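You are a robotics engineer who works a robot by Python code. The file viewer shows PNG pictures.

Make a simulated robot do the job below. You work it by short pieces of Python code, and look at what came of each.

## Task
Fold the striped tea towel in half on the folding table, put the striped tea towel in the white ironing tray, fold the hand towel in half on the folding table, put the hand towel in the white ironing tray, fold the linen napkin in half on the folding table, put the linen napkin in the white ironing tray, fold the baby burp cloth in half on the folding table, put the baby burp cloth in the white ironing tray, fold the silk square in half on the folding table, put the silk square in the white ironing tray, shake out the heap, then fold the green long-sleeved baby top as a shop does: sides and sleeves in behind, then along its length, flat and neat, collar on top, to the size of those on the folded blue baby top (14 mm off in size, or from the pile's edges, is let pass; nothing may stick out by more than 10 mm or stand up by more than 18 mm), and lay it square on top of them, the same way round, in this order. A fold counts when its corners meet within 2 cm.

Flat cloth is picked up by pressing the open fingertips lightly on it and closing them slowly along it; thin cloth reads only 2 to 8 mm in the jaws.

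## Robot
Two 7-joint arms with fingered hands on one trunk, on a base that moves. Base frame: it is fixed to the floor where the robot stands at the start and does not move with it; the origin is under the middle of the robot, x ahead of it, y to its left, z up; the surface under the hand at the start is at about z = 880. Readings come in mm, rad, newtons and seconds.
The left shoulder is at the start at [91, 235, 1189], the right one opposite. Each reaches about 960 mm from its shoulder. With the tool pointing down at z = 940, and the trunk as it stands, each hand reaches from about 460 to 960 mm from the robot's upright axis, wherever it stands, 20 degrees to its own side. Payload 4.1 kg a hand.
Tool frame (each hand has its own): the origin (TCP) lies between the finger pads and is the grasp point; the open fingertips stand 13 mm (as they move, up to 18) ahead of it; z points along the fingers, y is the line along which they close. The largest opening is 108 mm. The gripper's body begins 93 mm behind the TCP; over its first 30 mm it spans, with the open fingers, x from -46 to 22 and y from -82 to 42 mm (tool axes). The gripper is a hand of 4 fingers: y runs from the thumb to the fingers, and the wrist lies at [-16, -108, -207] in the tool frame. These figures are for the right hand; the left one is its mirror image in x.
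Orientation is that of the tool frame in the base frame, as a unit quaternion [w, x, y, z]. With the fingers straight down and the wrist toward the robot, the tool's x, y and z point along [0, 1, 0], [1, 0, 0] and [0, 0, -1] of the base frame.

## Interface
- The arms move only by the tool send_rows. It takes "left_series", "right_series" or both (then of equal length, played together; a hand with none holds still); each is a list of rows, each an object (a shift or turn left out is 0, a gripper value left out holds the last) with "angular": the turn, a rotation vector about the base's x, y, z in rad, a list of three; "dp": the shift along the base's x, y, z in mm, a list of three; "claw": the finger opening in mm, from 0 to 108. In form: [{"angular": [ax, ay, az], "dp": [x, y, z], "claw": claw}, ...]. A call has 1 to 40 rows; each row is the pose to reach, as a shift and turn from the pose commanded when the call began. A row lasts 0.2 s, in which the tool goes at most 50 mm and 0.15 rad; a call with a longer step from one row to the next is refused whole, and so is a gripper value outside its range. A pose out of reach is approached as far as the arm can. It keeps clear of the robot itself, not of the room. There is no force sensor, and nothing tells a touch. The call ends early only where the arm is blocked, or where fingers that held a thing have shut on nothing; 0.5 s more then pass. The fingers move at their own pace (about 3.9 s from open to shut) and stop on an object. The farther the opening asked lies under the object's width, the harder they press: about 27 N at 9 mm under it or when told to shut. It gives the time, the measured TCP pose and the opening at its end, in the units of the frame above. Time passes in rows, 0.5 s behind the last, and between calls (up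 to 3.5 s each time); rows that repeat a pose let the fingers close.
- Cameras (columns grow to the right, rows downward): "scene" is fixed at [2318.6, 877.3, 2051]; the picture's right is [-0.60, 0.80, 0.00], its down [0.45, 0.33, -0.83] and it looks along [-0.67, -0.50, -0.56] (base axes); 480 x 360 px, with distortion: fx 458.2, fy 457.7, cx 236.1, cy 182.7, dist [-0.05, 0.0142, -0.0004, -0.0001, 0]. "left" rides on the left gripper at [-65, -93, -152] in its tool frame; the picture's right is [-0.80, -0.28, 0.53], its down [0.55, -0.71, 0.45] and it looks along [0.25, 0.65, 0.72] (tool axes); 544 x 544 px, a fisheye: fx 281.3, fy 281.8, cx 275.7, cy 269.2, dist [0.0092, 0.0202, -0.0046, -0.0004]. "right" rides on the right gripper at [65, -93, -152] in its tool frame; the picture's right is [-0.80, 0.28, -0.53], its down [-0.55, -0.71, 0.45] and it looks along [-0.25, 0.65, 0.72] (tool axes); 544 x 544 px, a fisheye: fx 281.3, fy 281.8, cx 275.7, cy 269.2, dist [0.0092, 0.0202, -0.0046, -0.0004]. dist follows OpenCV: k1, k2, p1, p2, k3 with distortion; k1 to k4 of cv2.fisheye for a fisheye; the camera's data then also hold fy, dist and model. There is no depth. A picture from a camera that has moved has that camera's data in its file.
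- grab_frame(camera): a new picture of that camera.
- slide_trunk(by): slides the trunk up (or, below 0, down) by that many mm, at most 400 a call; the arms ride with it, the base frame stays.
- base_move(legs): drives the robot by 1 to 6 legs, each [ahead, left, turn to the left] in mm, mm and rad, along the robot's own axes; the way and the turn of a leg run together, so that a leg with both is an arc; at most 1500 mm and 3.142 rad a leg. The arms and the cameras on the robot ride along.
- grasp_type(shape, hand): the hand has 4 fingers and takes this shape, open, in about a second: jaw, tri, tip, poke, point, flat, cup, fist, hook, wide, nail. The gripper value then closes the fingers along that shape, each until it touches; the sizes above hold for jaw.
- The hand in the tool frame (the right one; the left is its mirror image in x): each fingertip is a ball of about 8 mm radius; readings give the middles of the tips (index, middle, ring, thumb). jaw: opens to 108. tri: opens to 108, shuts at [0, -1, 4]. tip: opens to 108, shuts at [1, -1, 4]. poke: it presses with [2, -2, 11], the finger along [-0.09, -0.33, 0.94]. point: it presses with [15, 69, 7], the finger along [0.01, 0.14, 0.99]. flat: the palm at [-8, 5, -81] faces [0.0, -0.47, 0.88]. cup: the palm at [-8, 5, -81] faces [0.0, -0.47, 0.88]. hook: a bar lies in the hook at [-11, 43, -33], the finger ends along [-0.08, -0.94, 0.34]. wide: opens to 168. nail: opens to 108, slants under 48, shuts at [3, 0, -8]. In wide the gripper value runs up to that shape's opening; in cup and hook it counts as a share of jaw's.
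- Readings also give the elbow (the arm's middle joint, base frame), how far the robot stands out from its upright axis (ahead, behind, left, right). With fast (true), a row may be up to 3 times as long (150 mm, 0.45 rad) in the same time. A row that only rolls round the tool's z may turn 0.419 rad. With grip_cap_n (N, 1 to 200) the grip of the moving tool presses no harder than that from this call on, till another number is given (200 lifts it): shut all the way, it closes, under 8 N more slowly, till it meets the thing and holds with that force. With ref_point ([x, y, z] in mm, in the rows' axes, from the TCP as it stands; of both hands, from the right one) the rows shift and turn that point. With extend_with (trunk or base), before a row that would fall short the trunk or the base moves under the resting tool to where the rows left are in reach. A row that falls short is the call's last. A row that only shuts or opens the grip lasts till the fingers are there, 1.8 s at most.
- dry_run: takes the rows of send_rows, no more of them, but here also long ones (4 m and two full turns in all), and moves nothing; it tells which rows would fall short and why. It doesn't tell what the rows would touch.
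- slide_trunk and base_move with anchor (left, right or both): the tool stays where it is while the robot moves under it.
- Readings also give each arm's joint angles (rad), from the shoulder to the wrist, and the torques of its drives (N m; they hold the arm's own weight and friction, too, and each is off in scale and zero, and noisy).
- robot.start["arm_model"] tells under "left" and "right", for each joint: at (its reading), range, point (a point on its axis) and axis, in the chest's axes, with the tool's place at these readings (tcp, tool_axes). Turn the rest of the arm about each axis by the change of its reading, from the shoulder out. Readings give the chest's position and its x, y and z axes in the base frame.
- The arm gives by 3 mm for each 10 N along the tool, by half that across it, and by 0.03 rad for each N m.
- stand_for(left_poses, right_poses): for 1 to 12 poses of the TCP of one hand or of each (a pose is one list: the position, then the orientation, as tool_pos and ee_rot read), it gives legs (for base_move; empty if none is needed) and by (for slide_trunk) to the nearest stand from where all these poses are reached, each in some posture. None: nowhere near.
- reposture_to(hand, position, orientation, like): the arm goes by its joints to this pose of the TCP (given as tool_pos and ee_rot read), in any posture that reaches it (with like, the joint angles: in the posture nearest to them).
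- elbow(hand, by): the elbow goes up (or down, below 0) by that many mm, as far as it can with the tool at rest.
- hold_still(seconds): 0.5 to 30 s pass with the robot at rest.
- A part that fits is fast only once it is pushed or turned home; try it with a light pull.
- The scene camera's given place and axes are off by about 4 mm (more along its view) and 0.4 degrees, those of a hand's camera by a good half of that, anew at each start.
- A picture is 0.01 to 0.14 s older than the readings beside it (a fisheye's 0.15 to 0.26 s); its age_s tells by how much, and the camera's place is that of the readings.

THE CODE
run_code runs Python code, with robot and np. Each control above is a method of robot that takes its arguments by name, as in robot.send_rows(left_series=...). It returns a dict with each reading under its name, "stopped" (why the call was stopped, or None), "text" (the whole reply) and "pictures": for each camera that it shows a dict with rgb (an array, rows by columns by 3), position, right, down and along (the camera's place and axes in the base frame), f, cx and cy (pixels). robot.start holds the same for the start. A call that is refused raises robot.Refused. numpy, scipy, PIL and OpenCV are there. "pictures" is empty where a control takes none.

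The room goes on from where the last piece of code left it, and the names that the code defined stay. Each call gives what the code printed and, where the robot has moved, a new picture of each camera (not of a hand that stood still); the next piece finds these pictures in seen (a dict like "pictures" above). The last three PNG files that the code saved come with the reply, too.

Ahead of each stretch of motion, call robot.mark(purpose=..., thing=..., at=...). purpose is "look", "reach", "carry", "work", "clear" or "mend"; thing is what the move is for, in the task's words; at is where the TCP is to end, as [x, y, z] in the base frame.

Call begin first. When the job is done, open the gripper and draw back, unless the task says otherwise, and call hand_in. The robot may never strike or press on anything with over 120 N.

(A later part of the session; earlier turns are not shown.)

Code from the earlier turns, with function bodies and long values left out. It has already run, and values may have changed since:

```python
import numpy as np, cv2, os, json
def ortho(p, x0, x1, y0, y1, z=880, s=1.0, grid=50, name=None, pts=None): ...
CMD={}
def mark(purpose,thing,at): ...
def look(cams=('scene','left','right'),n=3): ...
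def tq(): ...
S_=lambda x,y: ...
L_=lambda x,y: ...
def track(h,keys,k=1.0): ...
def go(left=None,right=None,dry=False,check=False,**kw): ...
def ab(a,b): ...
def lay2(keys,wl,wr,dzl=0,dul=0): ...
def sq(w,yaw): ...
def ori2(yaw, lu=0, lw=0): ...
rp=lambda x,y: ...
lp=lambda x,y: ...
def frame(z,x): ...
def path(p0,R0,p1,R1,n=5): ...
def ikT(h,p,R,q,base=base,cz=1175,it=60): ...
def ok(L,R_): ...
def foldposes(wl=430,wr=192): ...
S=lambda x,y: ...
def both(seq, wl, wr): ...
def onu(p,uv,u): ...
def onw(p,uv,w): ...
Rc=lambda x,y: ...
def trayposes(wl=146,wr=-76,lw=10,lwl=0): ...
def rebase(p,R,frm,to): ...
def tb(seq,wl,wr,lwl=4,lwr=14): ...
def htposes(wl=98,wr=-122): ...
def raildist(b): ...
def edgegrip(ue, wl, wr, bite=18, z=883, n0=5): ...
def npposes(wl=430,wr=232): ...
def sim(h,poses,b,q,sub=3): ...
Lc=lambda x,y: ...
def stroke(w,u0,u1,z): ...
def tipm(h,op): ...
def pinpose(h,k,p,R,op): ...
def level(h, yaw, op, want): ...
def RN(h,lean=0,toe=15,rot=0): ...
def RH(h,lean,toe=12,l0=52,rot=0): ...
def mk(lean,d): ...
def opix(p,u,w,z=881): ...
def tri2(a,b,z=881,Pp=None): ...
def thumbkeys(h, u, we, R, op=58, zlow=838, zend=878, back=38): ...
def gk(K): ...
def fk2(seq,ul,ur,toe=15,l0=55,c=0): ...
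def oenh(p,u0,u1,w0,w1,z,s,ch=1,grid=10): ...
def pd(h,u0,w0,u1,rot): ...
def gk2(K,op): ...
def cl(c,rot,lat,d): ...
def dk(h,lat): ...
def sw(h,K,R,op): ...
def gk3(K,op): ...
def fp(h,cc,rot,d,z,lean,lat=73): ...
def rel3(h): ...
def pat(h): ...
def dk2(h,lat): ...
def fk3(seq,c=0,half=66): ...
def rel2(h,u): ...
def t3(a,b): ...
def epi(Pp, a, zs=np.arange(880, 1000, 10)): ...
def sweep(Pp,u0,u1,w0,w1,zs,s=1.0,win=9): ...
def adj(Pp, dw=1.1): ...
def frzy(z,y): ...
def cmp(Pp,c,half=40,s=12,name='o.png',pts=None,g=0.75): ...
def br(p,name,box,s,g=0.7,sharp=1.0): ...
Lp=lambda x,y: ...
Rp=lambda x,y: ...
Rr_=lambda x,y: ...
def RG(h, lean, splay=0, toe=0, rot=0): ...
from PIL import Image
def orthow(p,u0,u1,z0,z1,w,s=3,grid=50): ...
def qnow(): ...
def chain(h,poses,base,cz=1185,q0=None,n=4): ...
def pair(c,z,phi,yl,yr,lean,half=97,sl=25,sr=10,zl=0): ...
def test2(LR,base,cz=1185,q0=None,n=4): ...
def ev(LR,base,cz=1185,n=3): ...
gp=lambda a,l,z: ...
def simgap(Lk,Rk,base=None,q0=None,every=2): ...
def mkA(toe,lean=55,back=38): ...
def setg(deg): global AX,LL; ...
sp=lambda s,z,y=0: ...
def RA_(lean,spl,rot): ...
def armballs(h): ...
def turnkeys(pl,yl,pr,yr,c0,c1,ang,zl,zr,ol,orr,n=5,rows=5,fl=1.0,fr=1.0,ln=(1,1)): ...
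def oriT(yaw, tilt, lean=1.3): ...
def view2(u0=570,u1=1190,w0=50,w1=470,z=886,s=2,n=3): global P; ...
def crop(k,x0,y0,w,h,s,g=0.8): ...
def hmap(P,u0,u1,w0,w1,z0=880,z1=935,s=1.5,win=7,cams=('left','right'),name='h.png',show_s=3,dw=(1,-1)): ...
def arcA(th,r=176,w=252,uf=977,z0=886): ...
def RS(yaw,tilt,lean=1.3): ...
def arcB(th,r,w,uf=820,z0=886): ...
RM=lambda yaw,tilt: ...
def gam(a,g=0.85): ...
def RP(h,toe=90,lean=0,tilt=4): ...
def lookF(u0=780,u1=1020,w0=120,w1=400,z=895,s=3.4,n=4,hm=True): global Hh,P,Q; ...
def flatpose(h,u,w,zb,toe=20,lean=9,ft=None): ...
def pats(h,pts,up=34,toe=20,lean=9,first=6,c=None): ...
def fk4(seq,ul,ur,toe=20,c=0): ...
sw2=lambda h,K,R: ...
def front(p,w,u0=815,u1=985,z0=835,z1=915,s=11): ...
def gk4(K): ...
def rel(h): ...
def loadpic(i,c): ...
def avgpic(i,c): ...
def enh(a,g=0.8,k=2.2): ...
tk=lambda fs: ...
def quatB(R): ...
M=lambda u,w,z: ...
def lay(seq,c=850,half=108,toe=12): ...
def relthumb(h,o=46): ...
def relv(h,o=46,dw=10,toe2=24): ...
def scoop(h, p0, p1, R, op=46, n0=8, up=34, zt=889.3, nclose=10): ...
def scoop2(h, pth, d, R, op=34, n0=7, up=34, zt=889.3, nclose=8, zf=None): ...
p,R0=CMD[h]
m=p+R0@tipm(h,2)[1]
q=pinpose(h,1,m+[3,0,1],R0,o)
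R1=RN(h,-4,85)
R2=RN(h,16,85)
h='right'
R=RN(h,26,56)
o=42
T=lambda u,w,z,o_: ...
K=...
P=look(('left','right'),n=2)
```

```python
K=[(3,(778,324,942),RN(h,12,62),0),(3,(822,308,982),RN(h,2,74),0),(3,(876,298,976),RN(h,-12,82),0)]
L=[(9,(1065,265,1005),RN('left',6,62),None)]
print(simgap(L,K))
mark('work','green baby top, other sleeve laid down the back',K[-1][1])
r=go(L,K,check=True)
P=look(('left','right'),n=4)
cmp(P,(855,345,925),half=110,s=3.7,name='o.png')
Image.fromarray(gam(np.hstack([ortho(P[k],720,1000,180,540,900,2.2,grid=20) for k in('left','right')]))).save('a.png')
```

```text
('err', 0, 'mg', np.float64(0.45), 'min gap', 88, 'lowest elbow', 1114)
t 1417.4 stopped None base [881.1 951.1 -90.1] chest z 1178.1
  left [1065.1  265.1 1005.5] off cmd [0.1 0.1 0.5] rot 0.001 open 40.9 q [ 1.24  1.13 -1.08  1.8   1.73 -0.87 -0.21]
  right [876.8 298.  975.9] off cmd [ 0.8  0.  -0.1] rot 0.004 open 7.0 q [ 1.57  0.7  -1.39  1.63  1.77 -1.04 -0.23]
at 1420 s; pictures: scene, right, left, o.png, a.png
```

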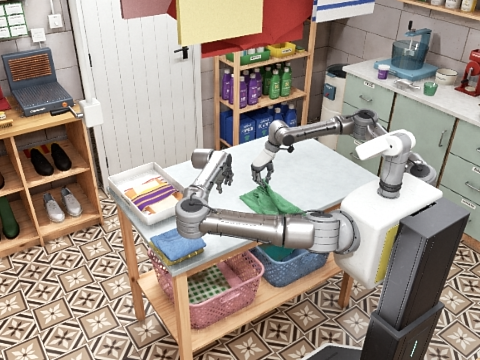

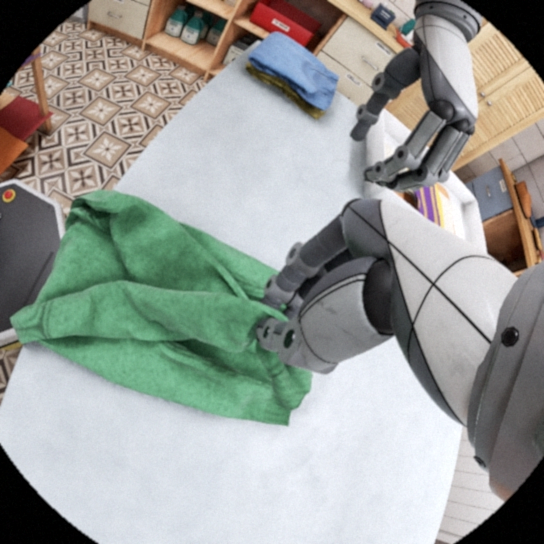

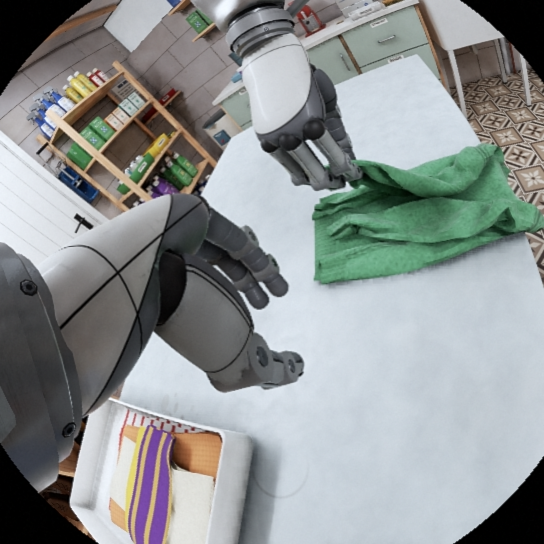

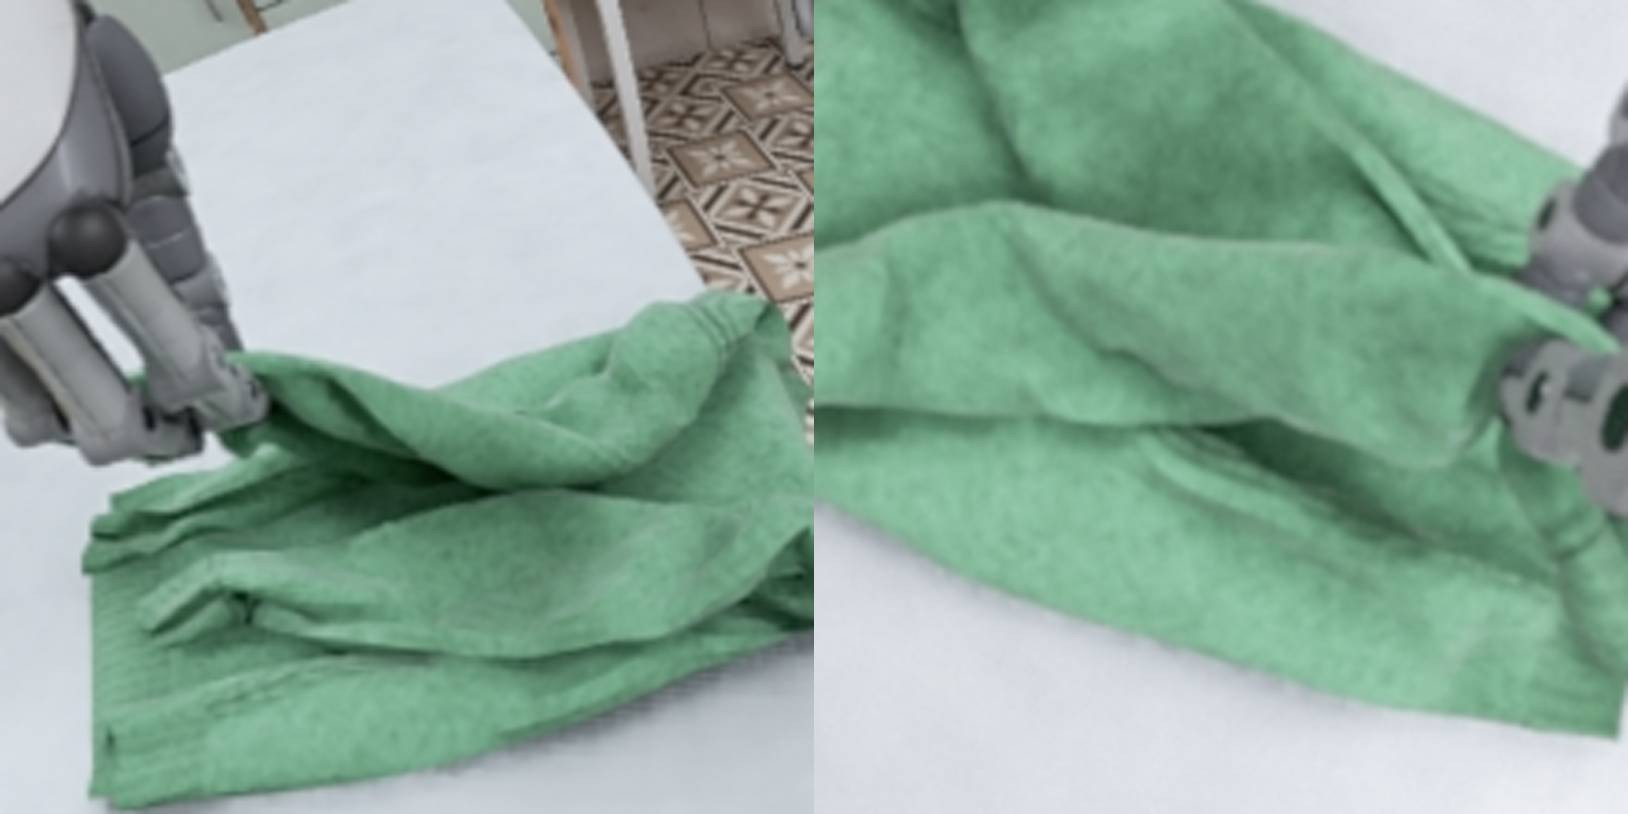

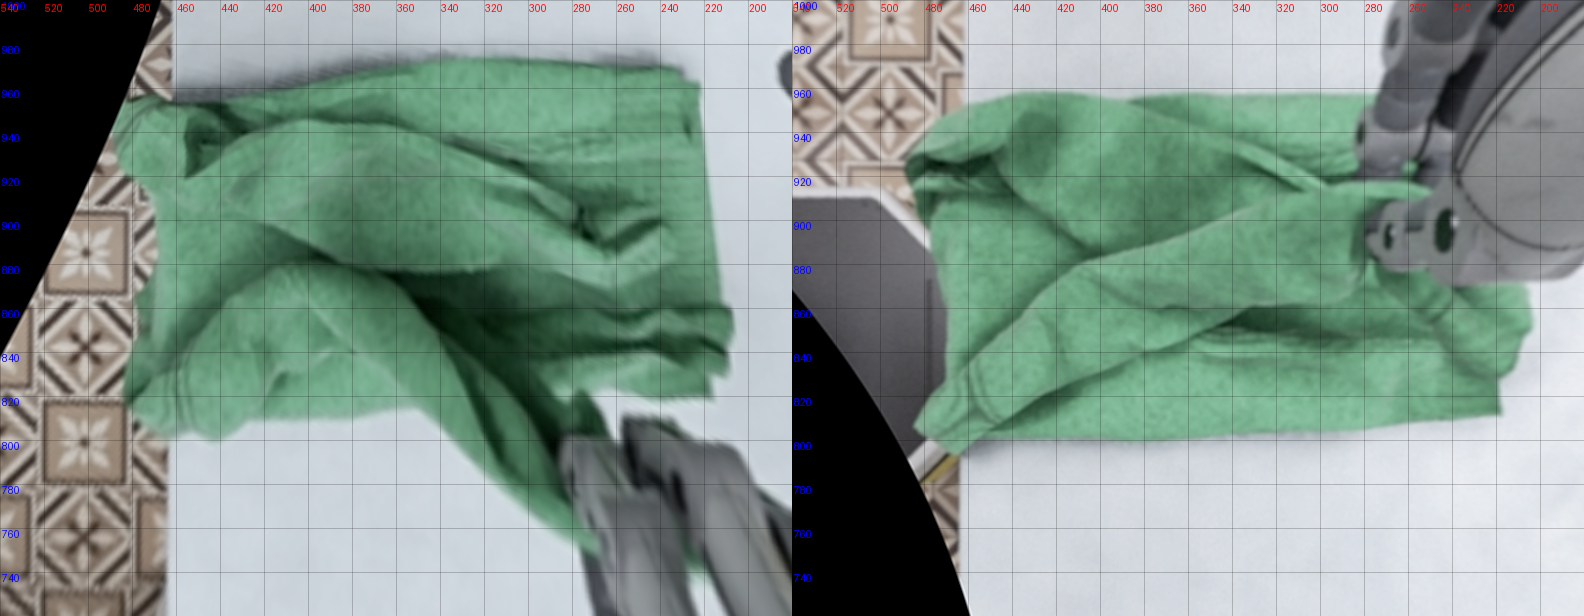

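```python
K=[(3,(848,292,948),RN(h,-12,84),0),(3,(858,287,924),RN(h,-22,85),0),(3,(884,285,911),RN(h,-32,85),0)]
print(simgap(None,K))
mark('work','green baby top, other sleeve laid down the back',K[-1][1])
r=go(None,K,check=True)
P=look(('left','right'),n=4)
cmp(P,(855,320,905),half=110,s=3.7,name='o.png')
Image.fromarray(gam(np.hstack([ortho(P[k],720,1000,180,540,900,2.2,grid=20) for k in('left','right')]))).save('a.png')
```

```text
('err', 0, 'mg', np.float64(0.73), 'min gap', 52, 'lowest elbow', 1194)
t 1423.8 stopped None base [881.1 951.1 -90.1] chest z 1181.5
  left [1066.4  265.1 1005. ] off cmd [1.4 0.1 0. ] rot 0.002 open 40.9 q [ 1.23  1.13 -1.08  1.8   1.72 -0.87 -0.21]
  right [884.5 285.  910.8] off cmd [ 0.5 -0.  -0.2] rot 0.003 open 7.0 q [ 1.6   0.44 -1.53  1.35  1.72 -1.25 -0.28]
at 1427 s; pictures: scene, right, o.png, a.png
```

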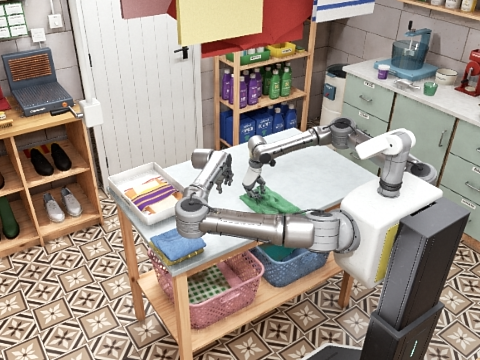

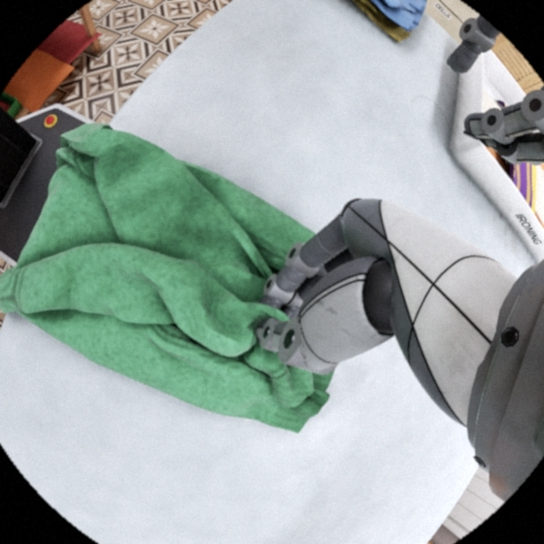

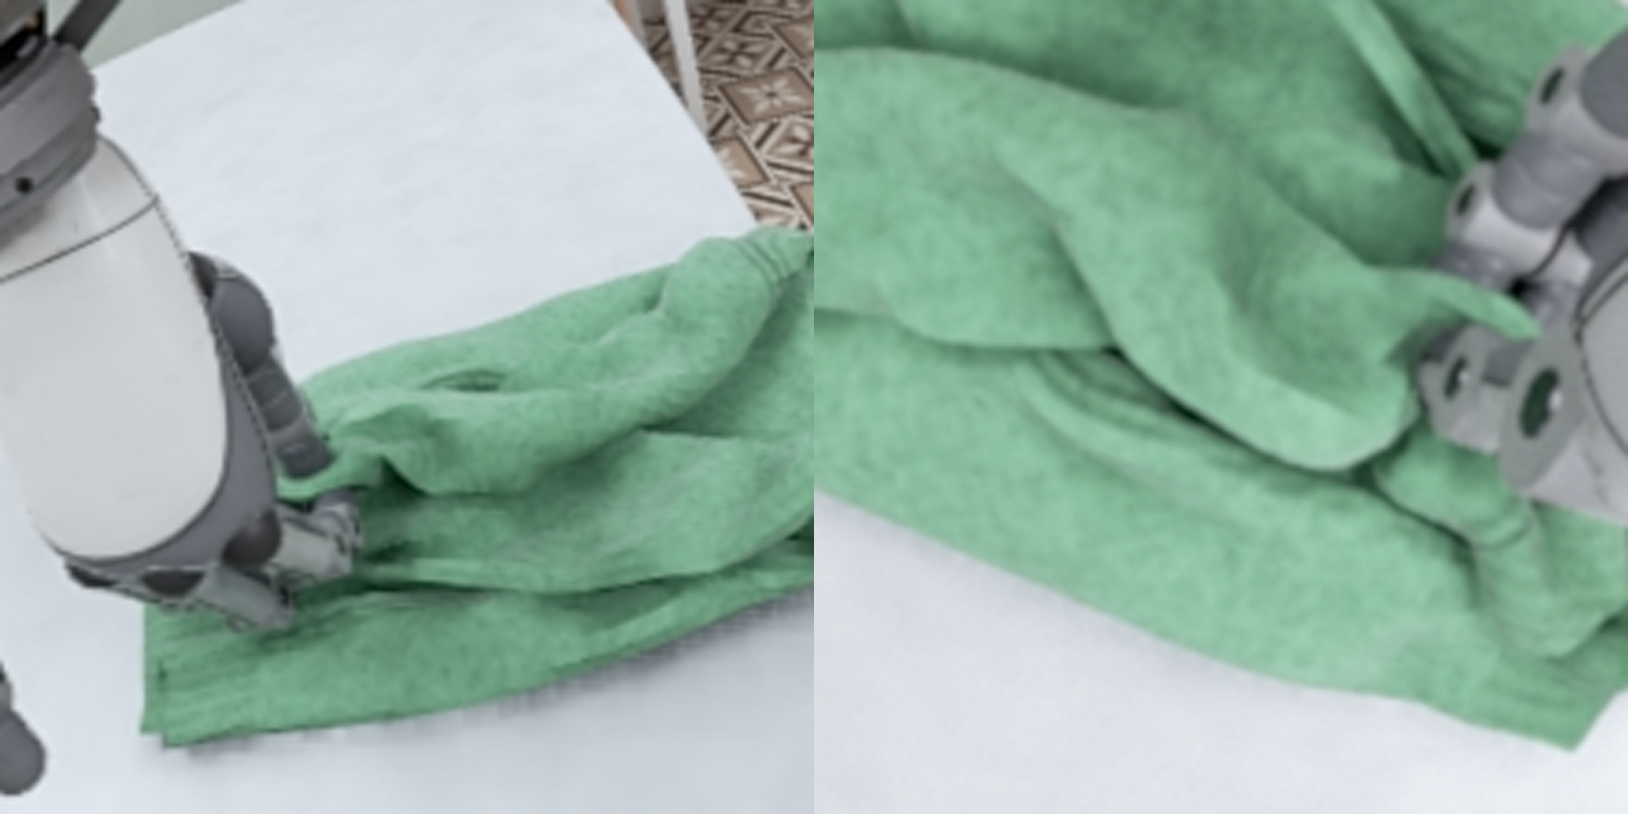

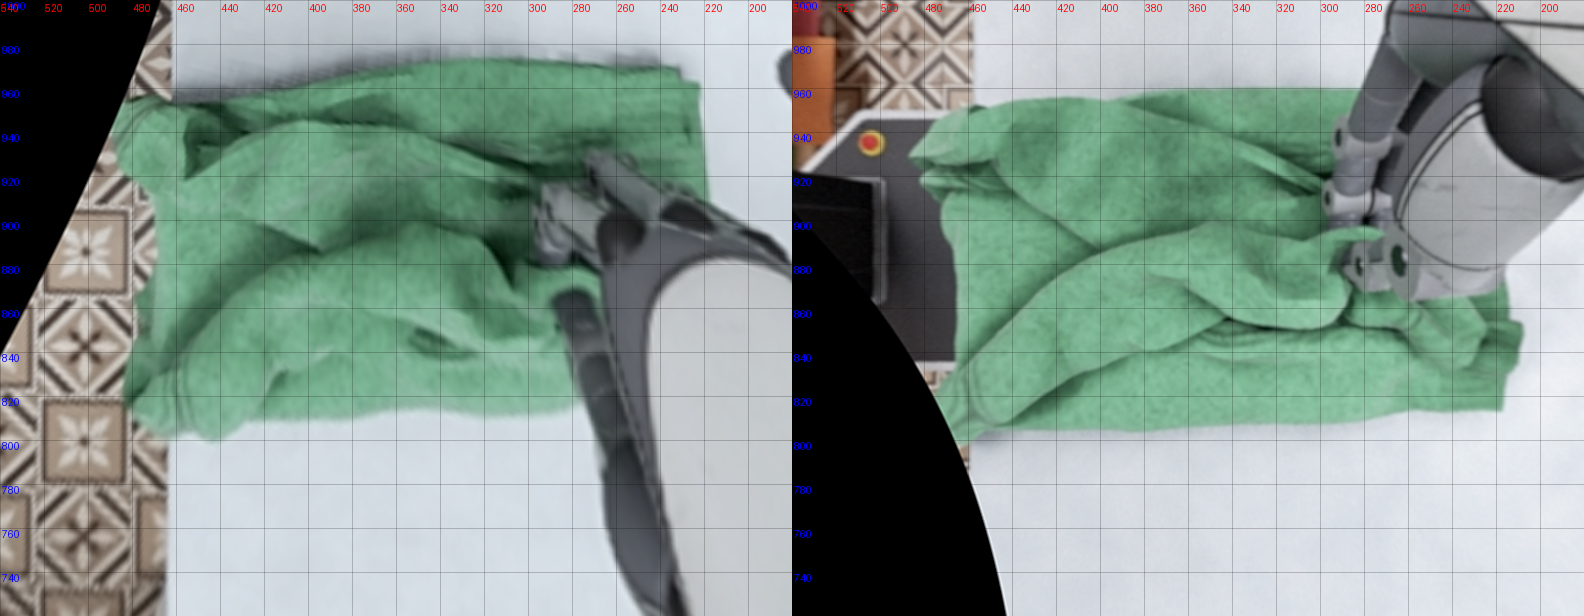

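```python
h='right'; R0=RN(h,-26,85); p=np.array([880,277,910.]); m=p+R0@tipm(h,7)[1]; o=42
q=pinpose(h,1,m+[5,0,4],R0,o)
mark('clear','green baby top',(735,290,1005))
K=[(2,p,R0,0),(7,q,R0,o),(1,None,None,o),(3,q+[-4,0,42],RN(h,-16,82),o),(6,(735,290,1005),RN(h,3,62),o)]
L=[(13,None,None,None),(6,(1025,290,1005),RN('left',3,62),None)]
print(simgap(L,K))
r=go(L,K,check=True)
P=look(('left','right'),n=5)
cmp(P,(875,345,900),half=125,s=3.3,name='o.png')
Image.fromarray(gam(np.hstack([ortho(P[k],760,1000,180,520,905,2.35,grid=20) for k in('left','right')]))).save('a.png')
Hh,Q=hmap(P,780,980,190,490,z0=880,z1=935,show_s=4.2)
```

```text
('err', 0, 'mg', np.float64(0.63), 'min gap', 59, 'lowest elbow', 1196)
t 1432.4 stopped None base [881.1 951.1 -90.1] chest z 1183.7
  left [1025.7  290.2 1004.8] off cmd [ 0.7  0.2 -0.2] rot 0.004 open 40.9 q [ 1.27  1.1  -1.13  1.9   1.61 -0.88 -0.02]
  right [ 735.1  289.6 1004.9] off cmd [ 0.1 -0.4 -0.1] rot 0.003 open 39.9 q [ 1.4   1.13 -1.31  1.9   1.68 -0.77 -0.04]
at 1432 s; pictures: scene, right, left, o.png, a.png, h.png
```

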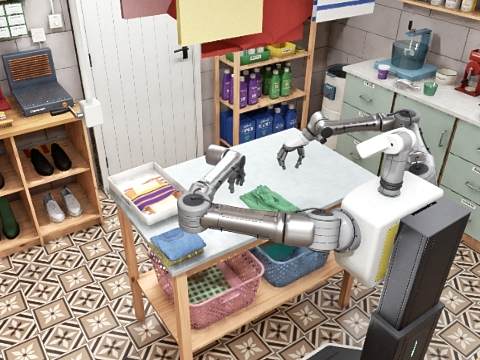

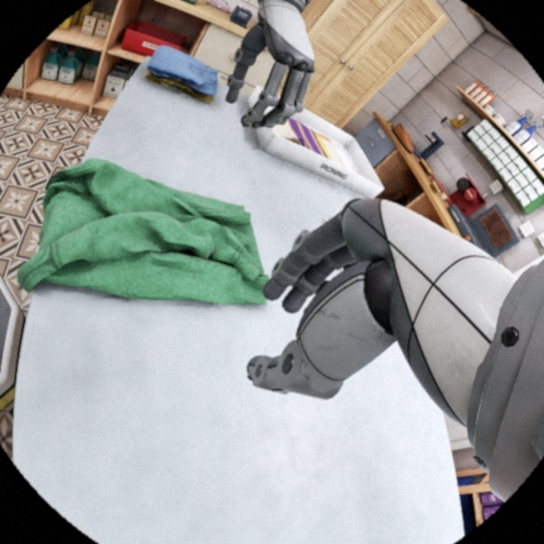

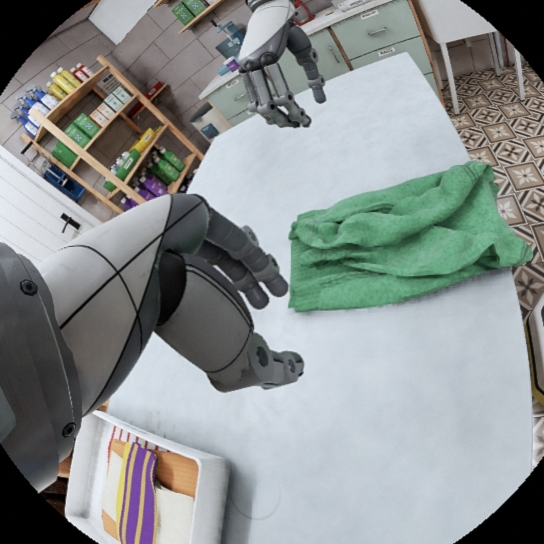

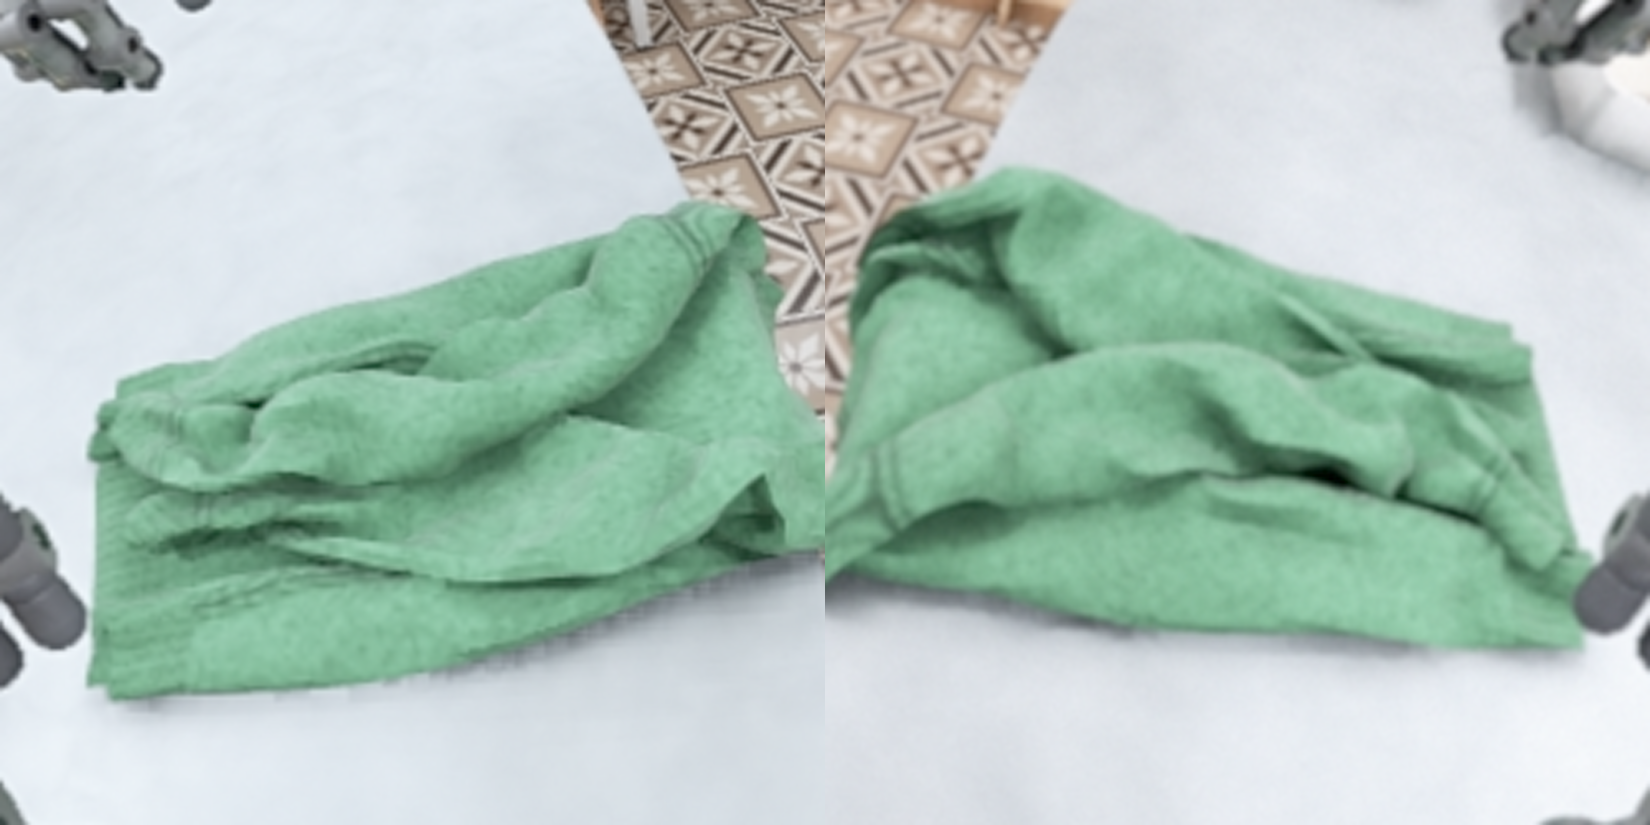

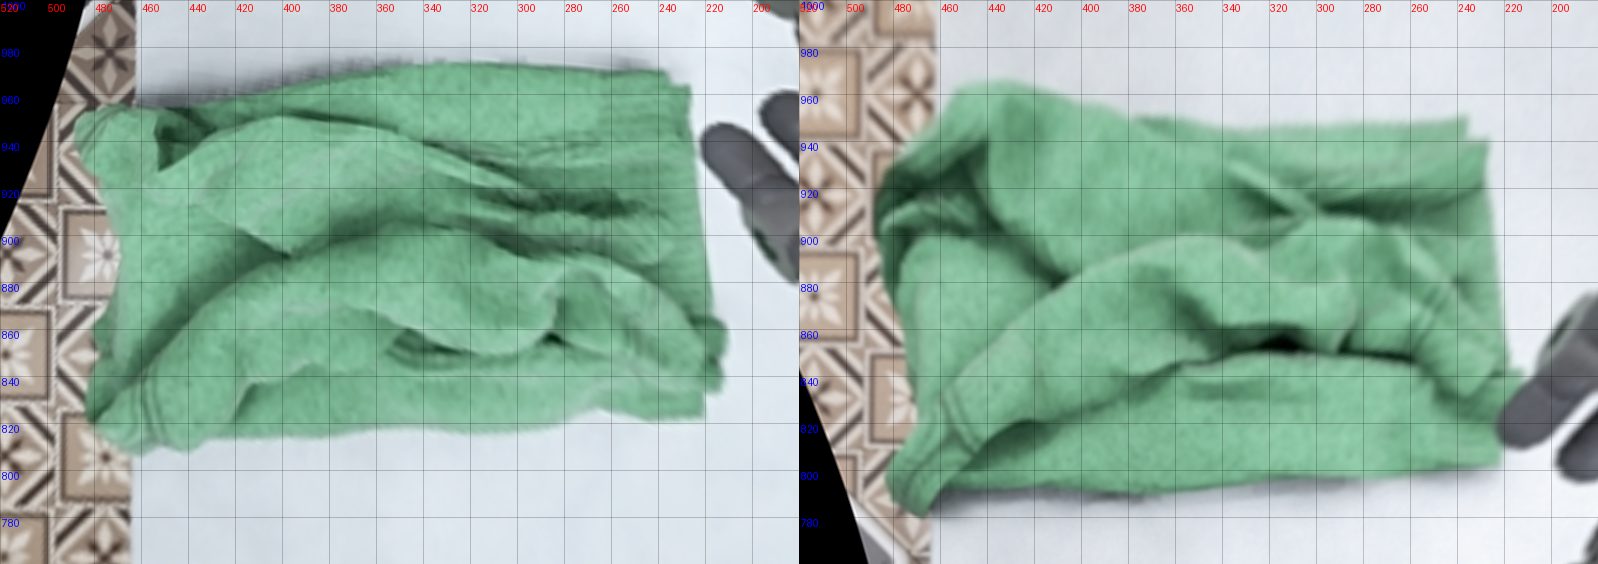

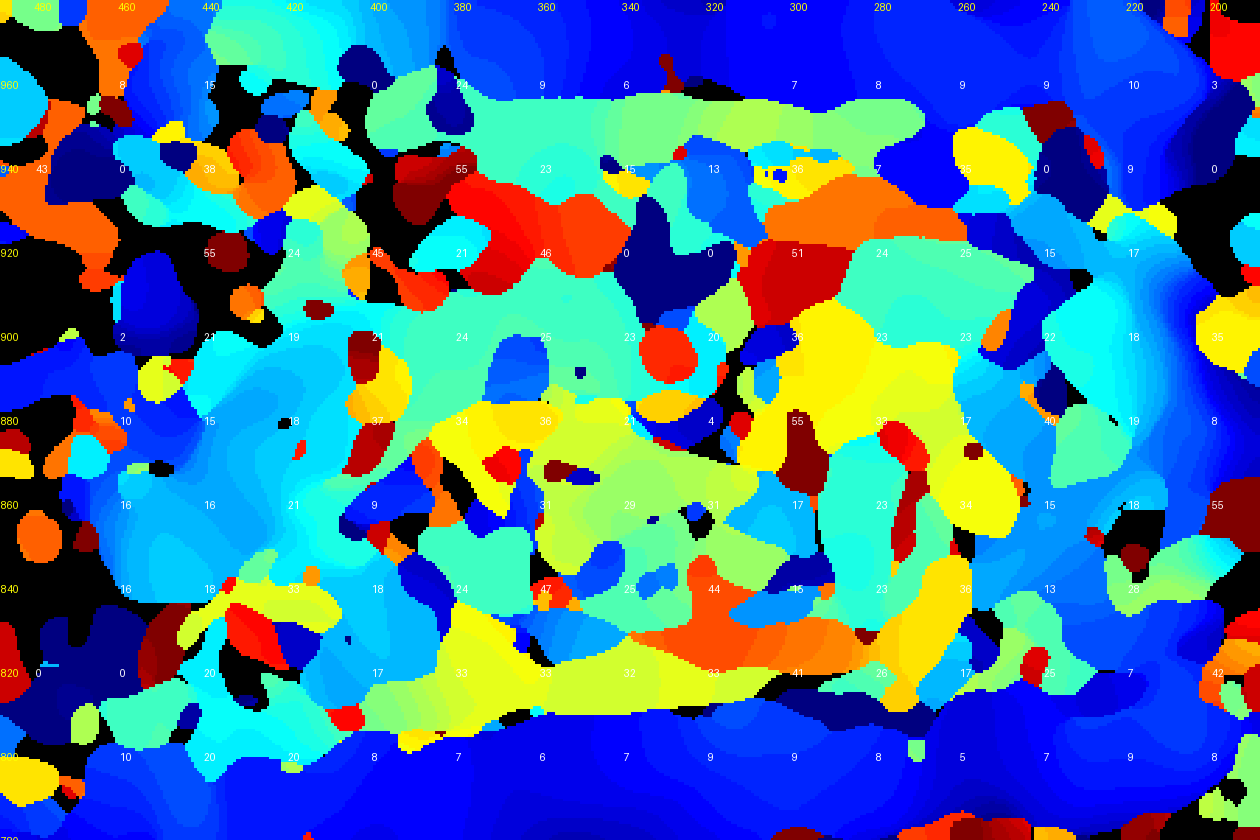

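```python
h='right'
mark('reach','green baby top, other sleeve',(845,285,958))
r=go([(5,(1010,275,1000),RN('left',3,62),None)],[(5,(838,275,958),RN(h,20,80),40)],check=True)
P=look(('left','right'),n=6)
cmp(P,(862,315,908),half=62,s=6.6,name='o.png',pts=[(852,310,912),(845,310,905),(850,350,905),(900,330,908)])
Image.fromarray(enh(crop('right',40,200,240,170,6.5,g=1),0.9,1.7)).save('a.png')
```

```text
t 1433.9 stopped None base [881.1 951.1 -90.1] chest z 1184.7
  left [1010.9  275.4 1000. ] off cmd [0.9 0.4 0. ] rot 0.004 open 40.9 q [ 1.28  1.04 -1.14  1.84  1.59 -0.88 -0.03]
  right [838.2 275.5 958. ] off cmd [0.2 0.5 0. ] rot 0.005 open 39.8 q [ 1.19  0.89 -1.1   1.68  1.97 -0.7  -0.65]
at 1434 s; pictures: scene, right, left, o.png, a.png
```

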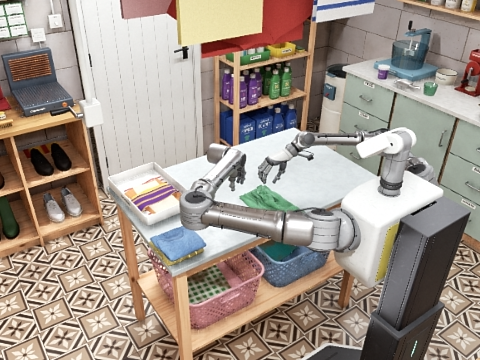

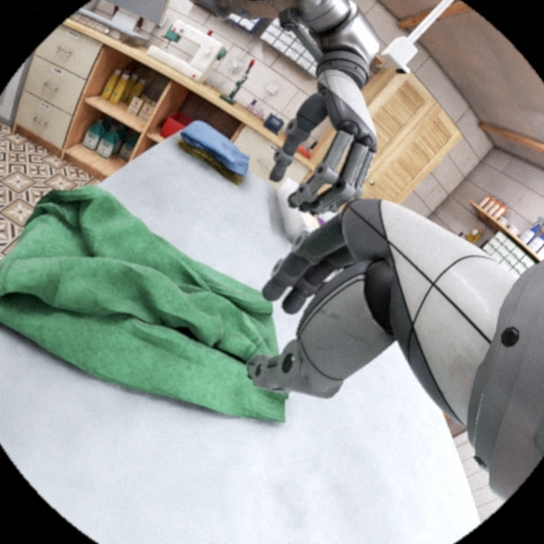

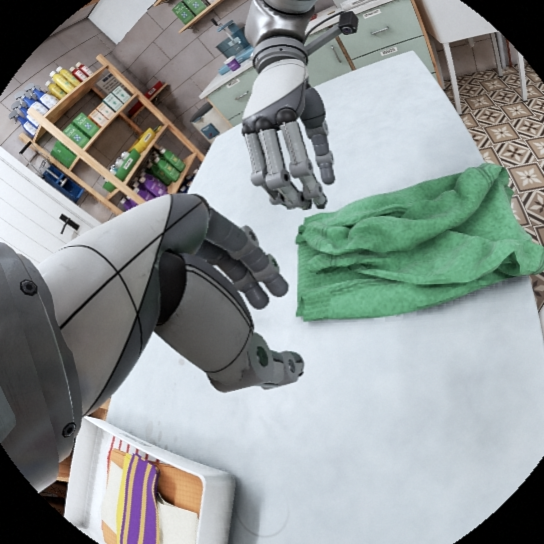

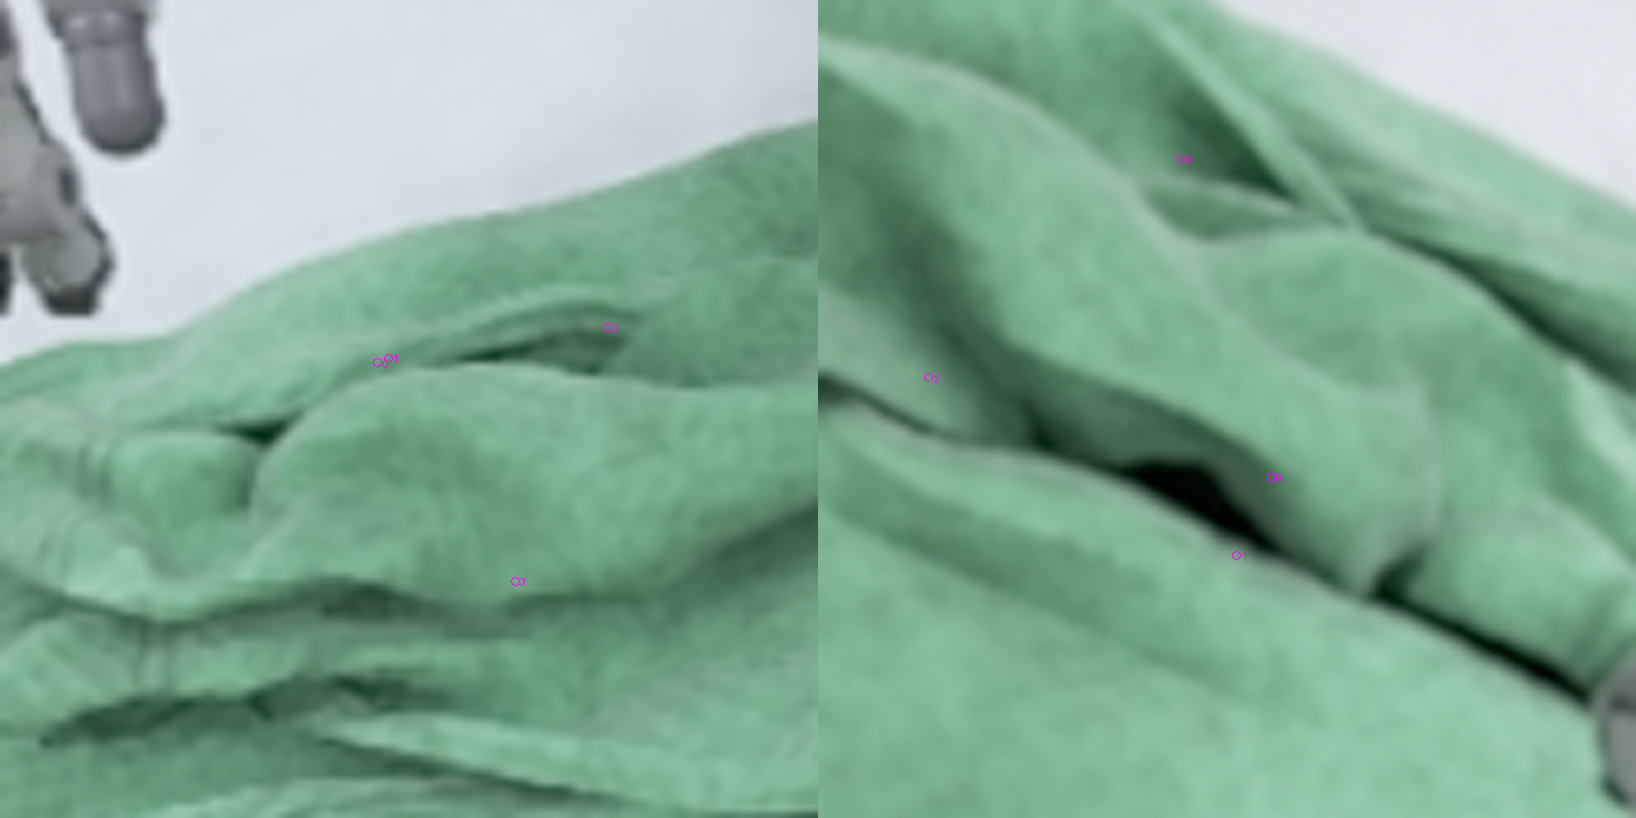

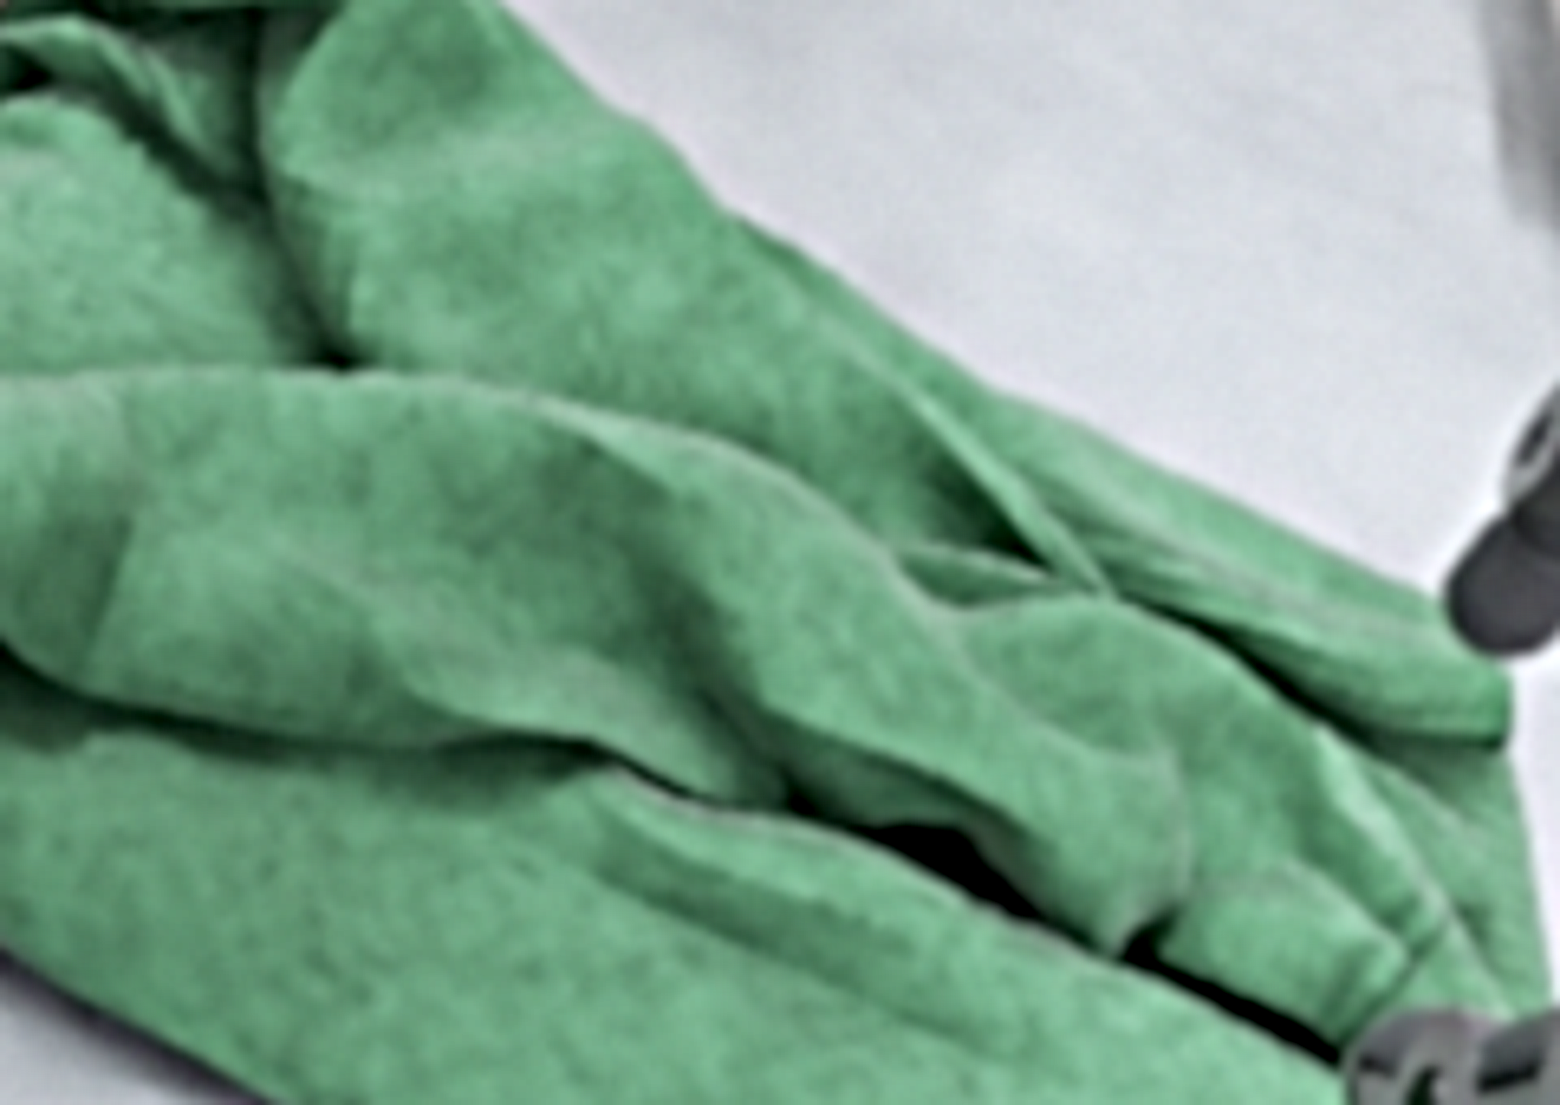

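```python
def presses(h,pts,R,op=12,up=33,first=4):
    K=[]
    for i,(u,w,z,du,dw) in enumerate(pts):
        K+=[(first if i==0 else 2,(u-du,w-dw,z+up),R,op),(3,(u,w,z),None,op),(1,None,None,op),(2,(u,w,z+up+3),None,op)]
    return K
h='right'; R=RP(h,84,1)
print((tipm(h,12)@R.T).round(1))
pts=[(832,285,897,5,0),(829,338,897.5,5,0),(866,372,899,-8,0),(868,322,898,-10,0),(866,272,898,-6,0),(832,425,897.5,0,0)]
K=presses(h,pts,R,up=36)
K+=[(6,(735,300,1005),RN(h,3,62),12)]
print(simgap(None,K))
mark('work','green baby top, press flat',pts[-1][:3])
r=go(None,K,check=True)
P=look(('left','right'),n=5)
cmp(P,(875,345,900),half=125,s=3.3,name='o.png')
Image.fromarray(gam(np.hstack([ortho(P[k],760,1000,180,520,905,2.35,grid=20) for k in('left','right')]))).save('a.png')
Hh,Q=hmap(P,780,980,190,490,z0=880,z1=930,show_s=4.2)
```

```text
[[ 14.8   7.7  -3.1]
 [ 13.  -11.1  -4.4]
 [ 11.  -29.2  -1.7]
 [-14.6   1.8  -3.1]]
('err', 0, 'mg', np.float64(0.36), 'min gap', 51, 'lowest elbow', 1143)
t 1463.3 stopped None base [881.1 951.1 -90.1] chest z 1179.4
  left [1010.5  275.1 1000. ] off cmd [0.5 0.1 0. ] rot 0.004 open 40.9 q [ 1.29  1.04 -1.14  1.84  1.6  -0.89 -0.03]
  right [ 734.7  299.9 1004.1] off cmd [-0.3 -0.1 -0.9] rot 0.004 open 10.4 q [ 1.4   1.15 -1.31  1.94  1.67 -0.78 -0.02]
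at 1463 s; pictures: scene, right, o.png, a.png, h.png
```

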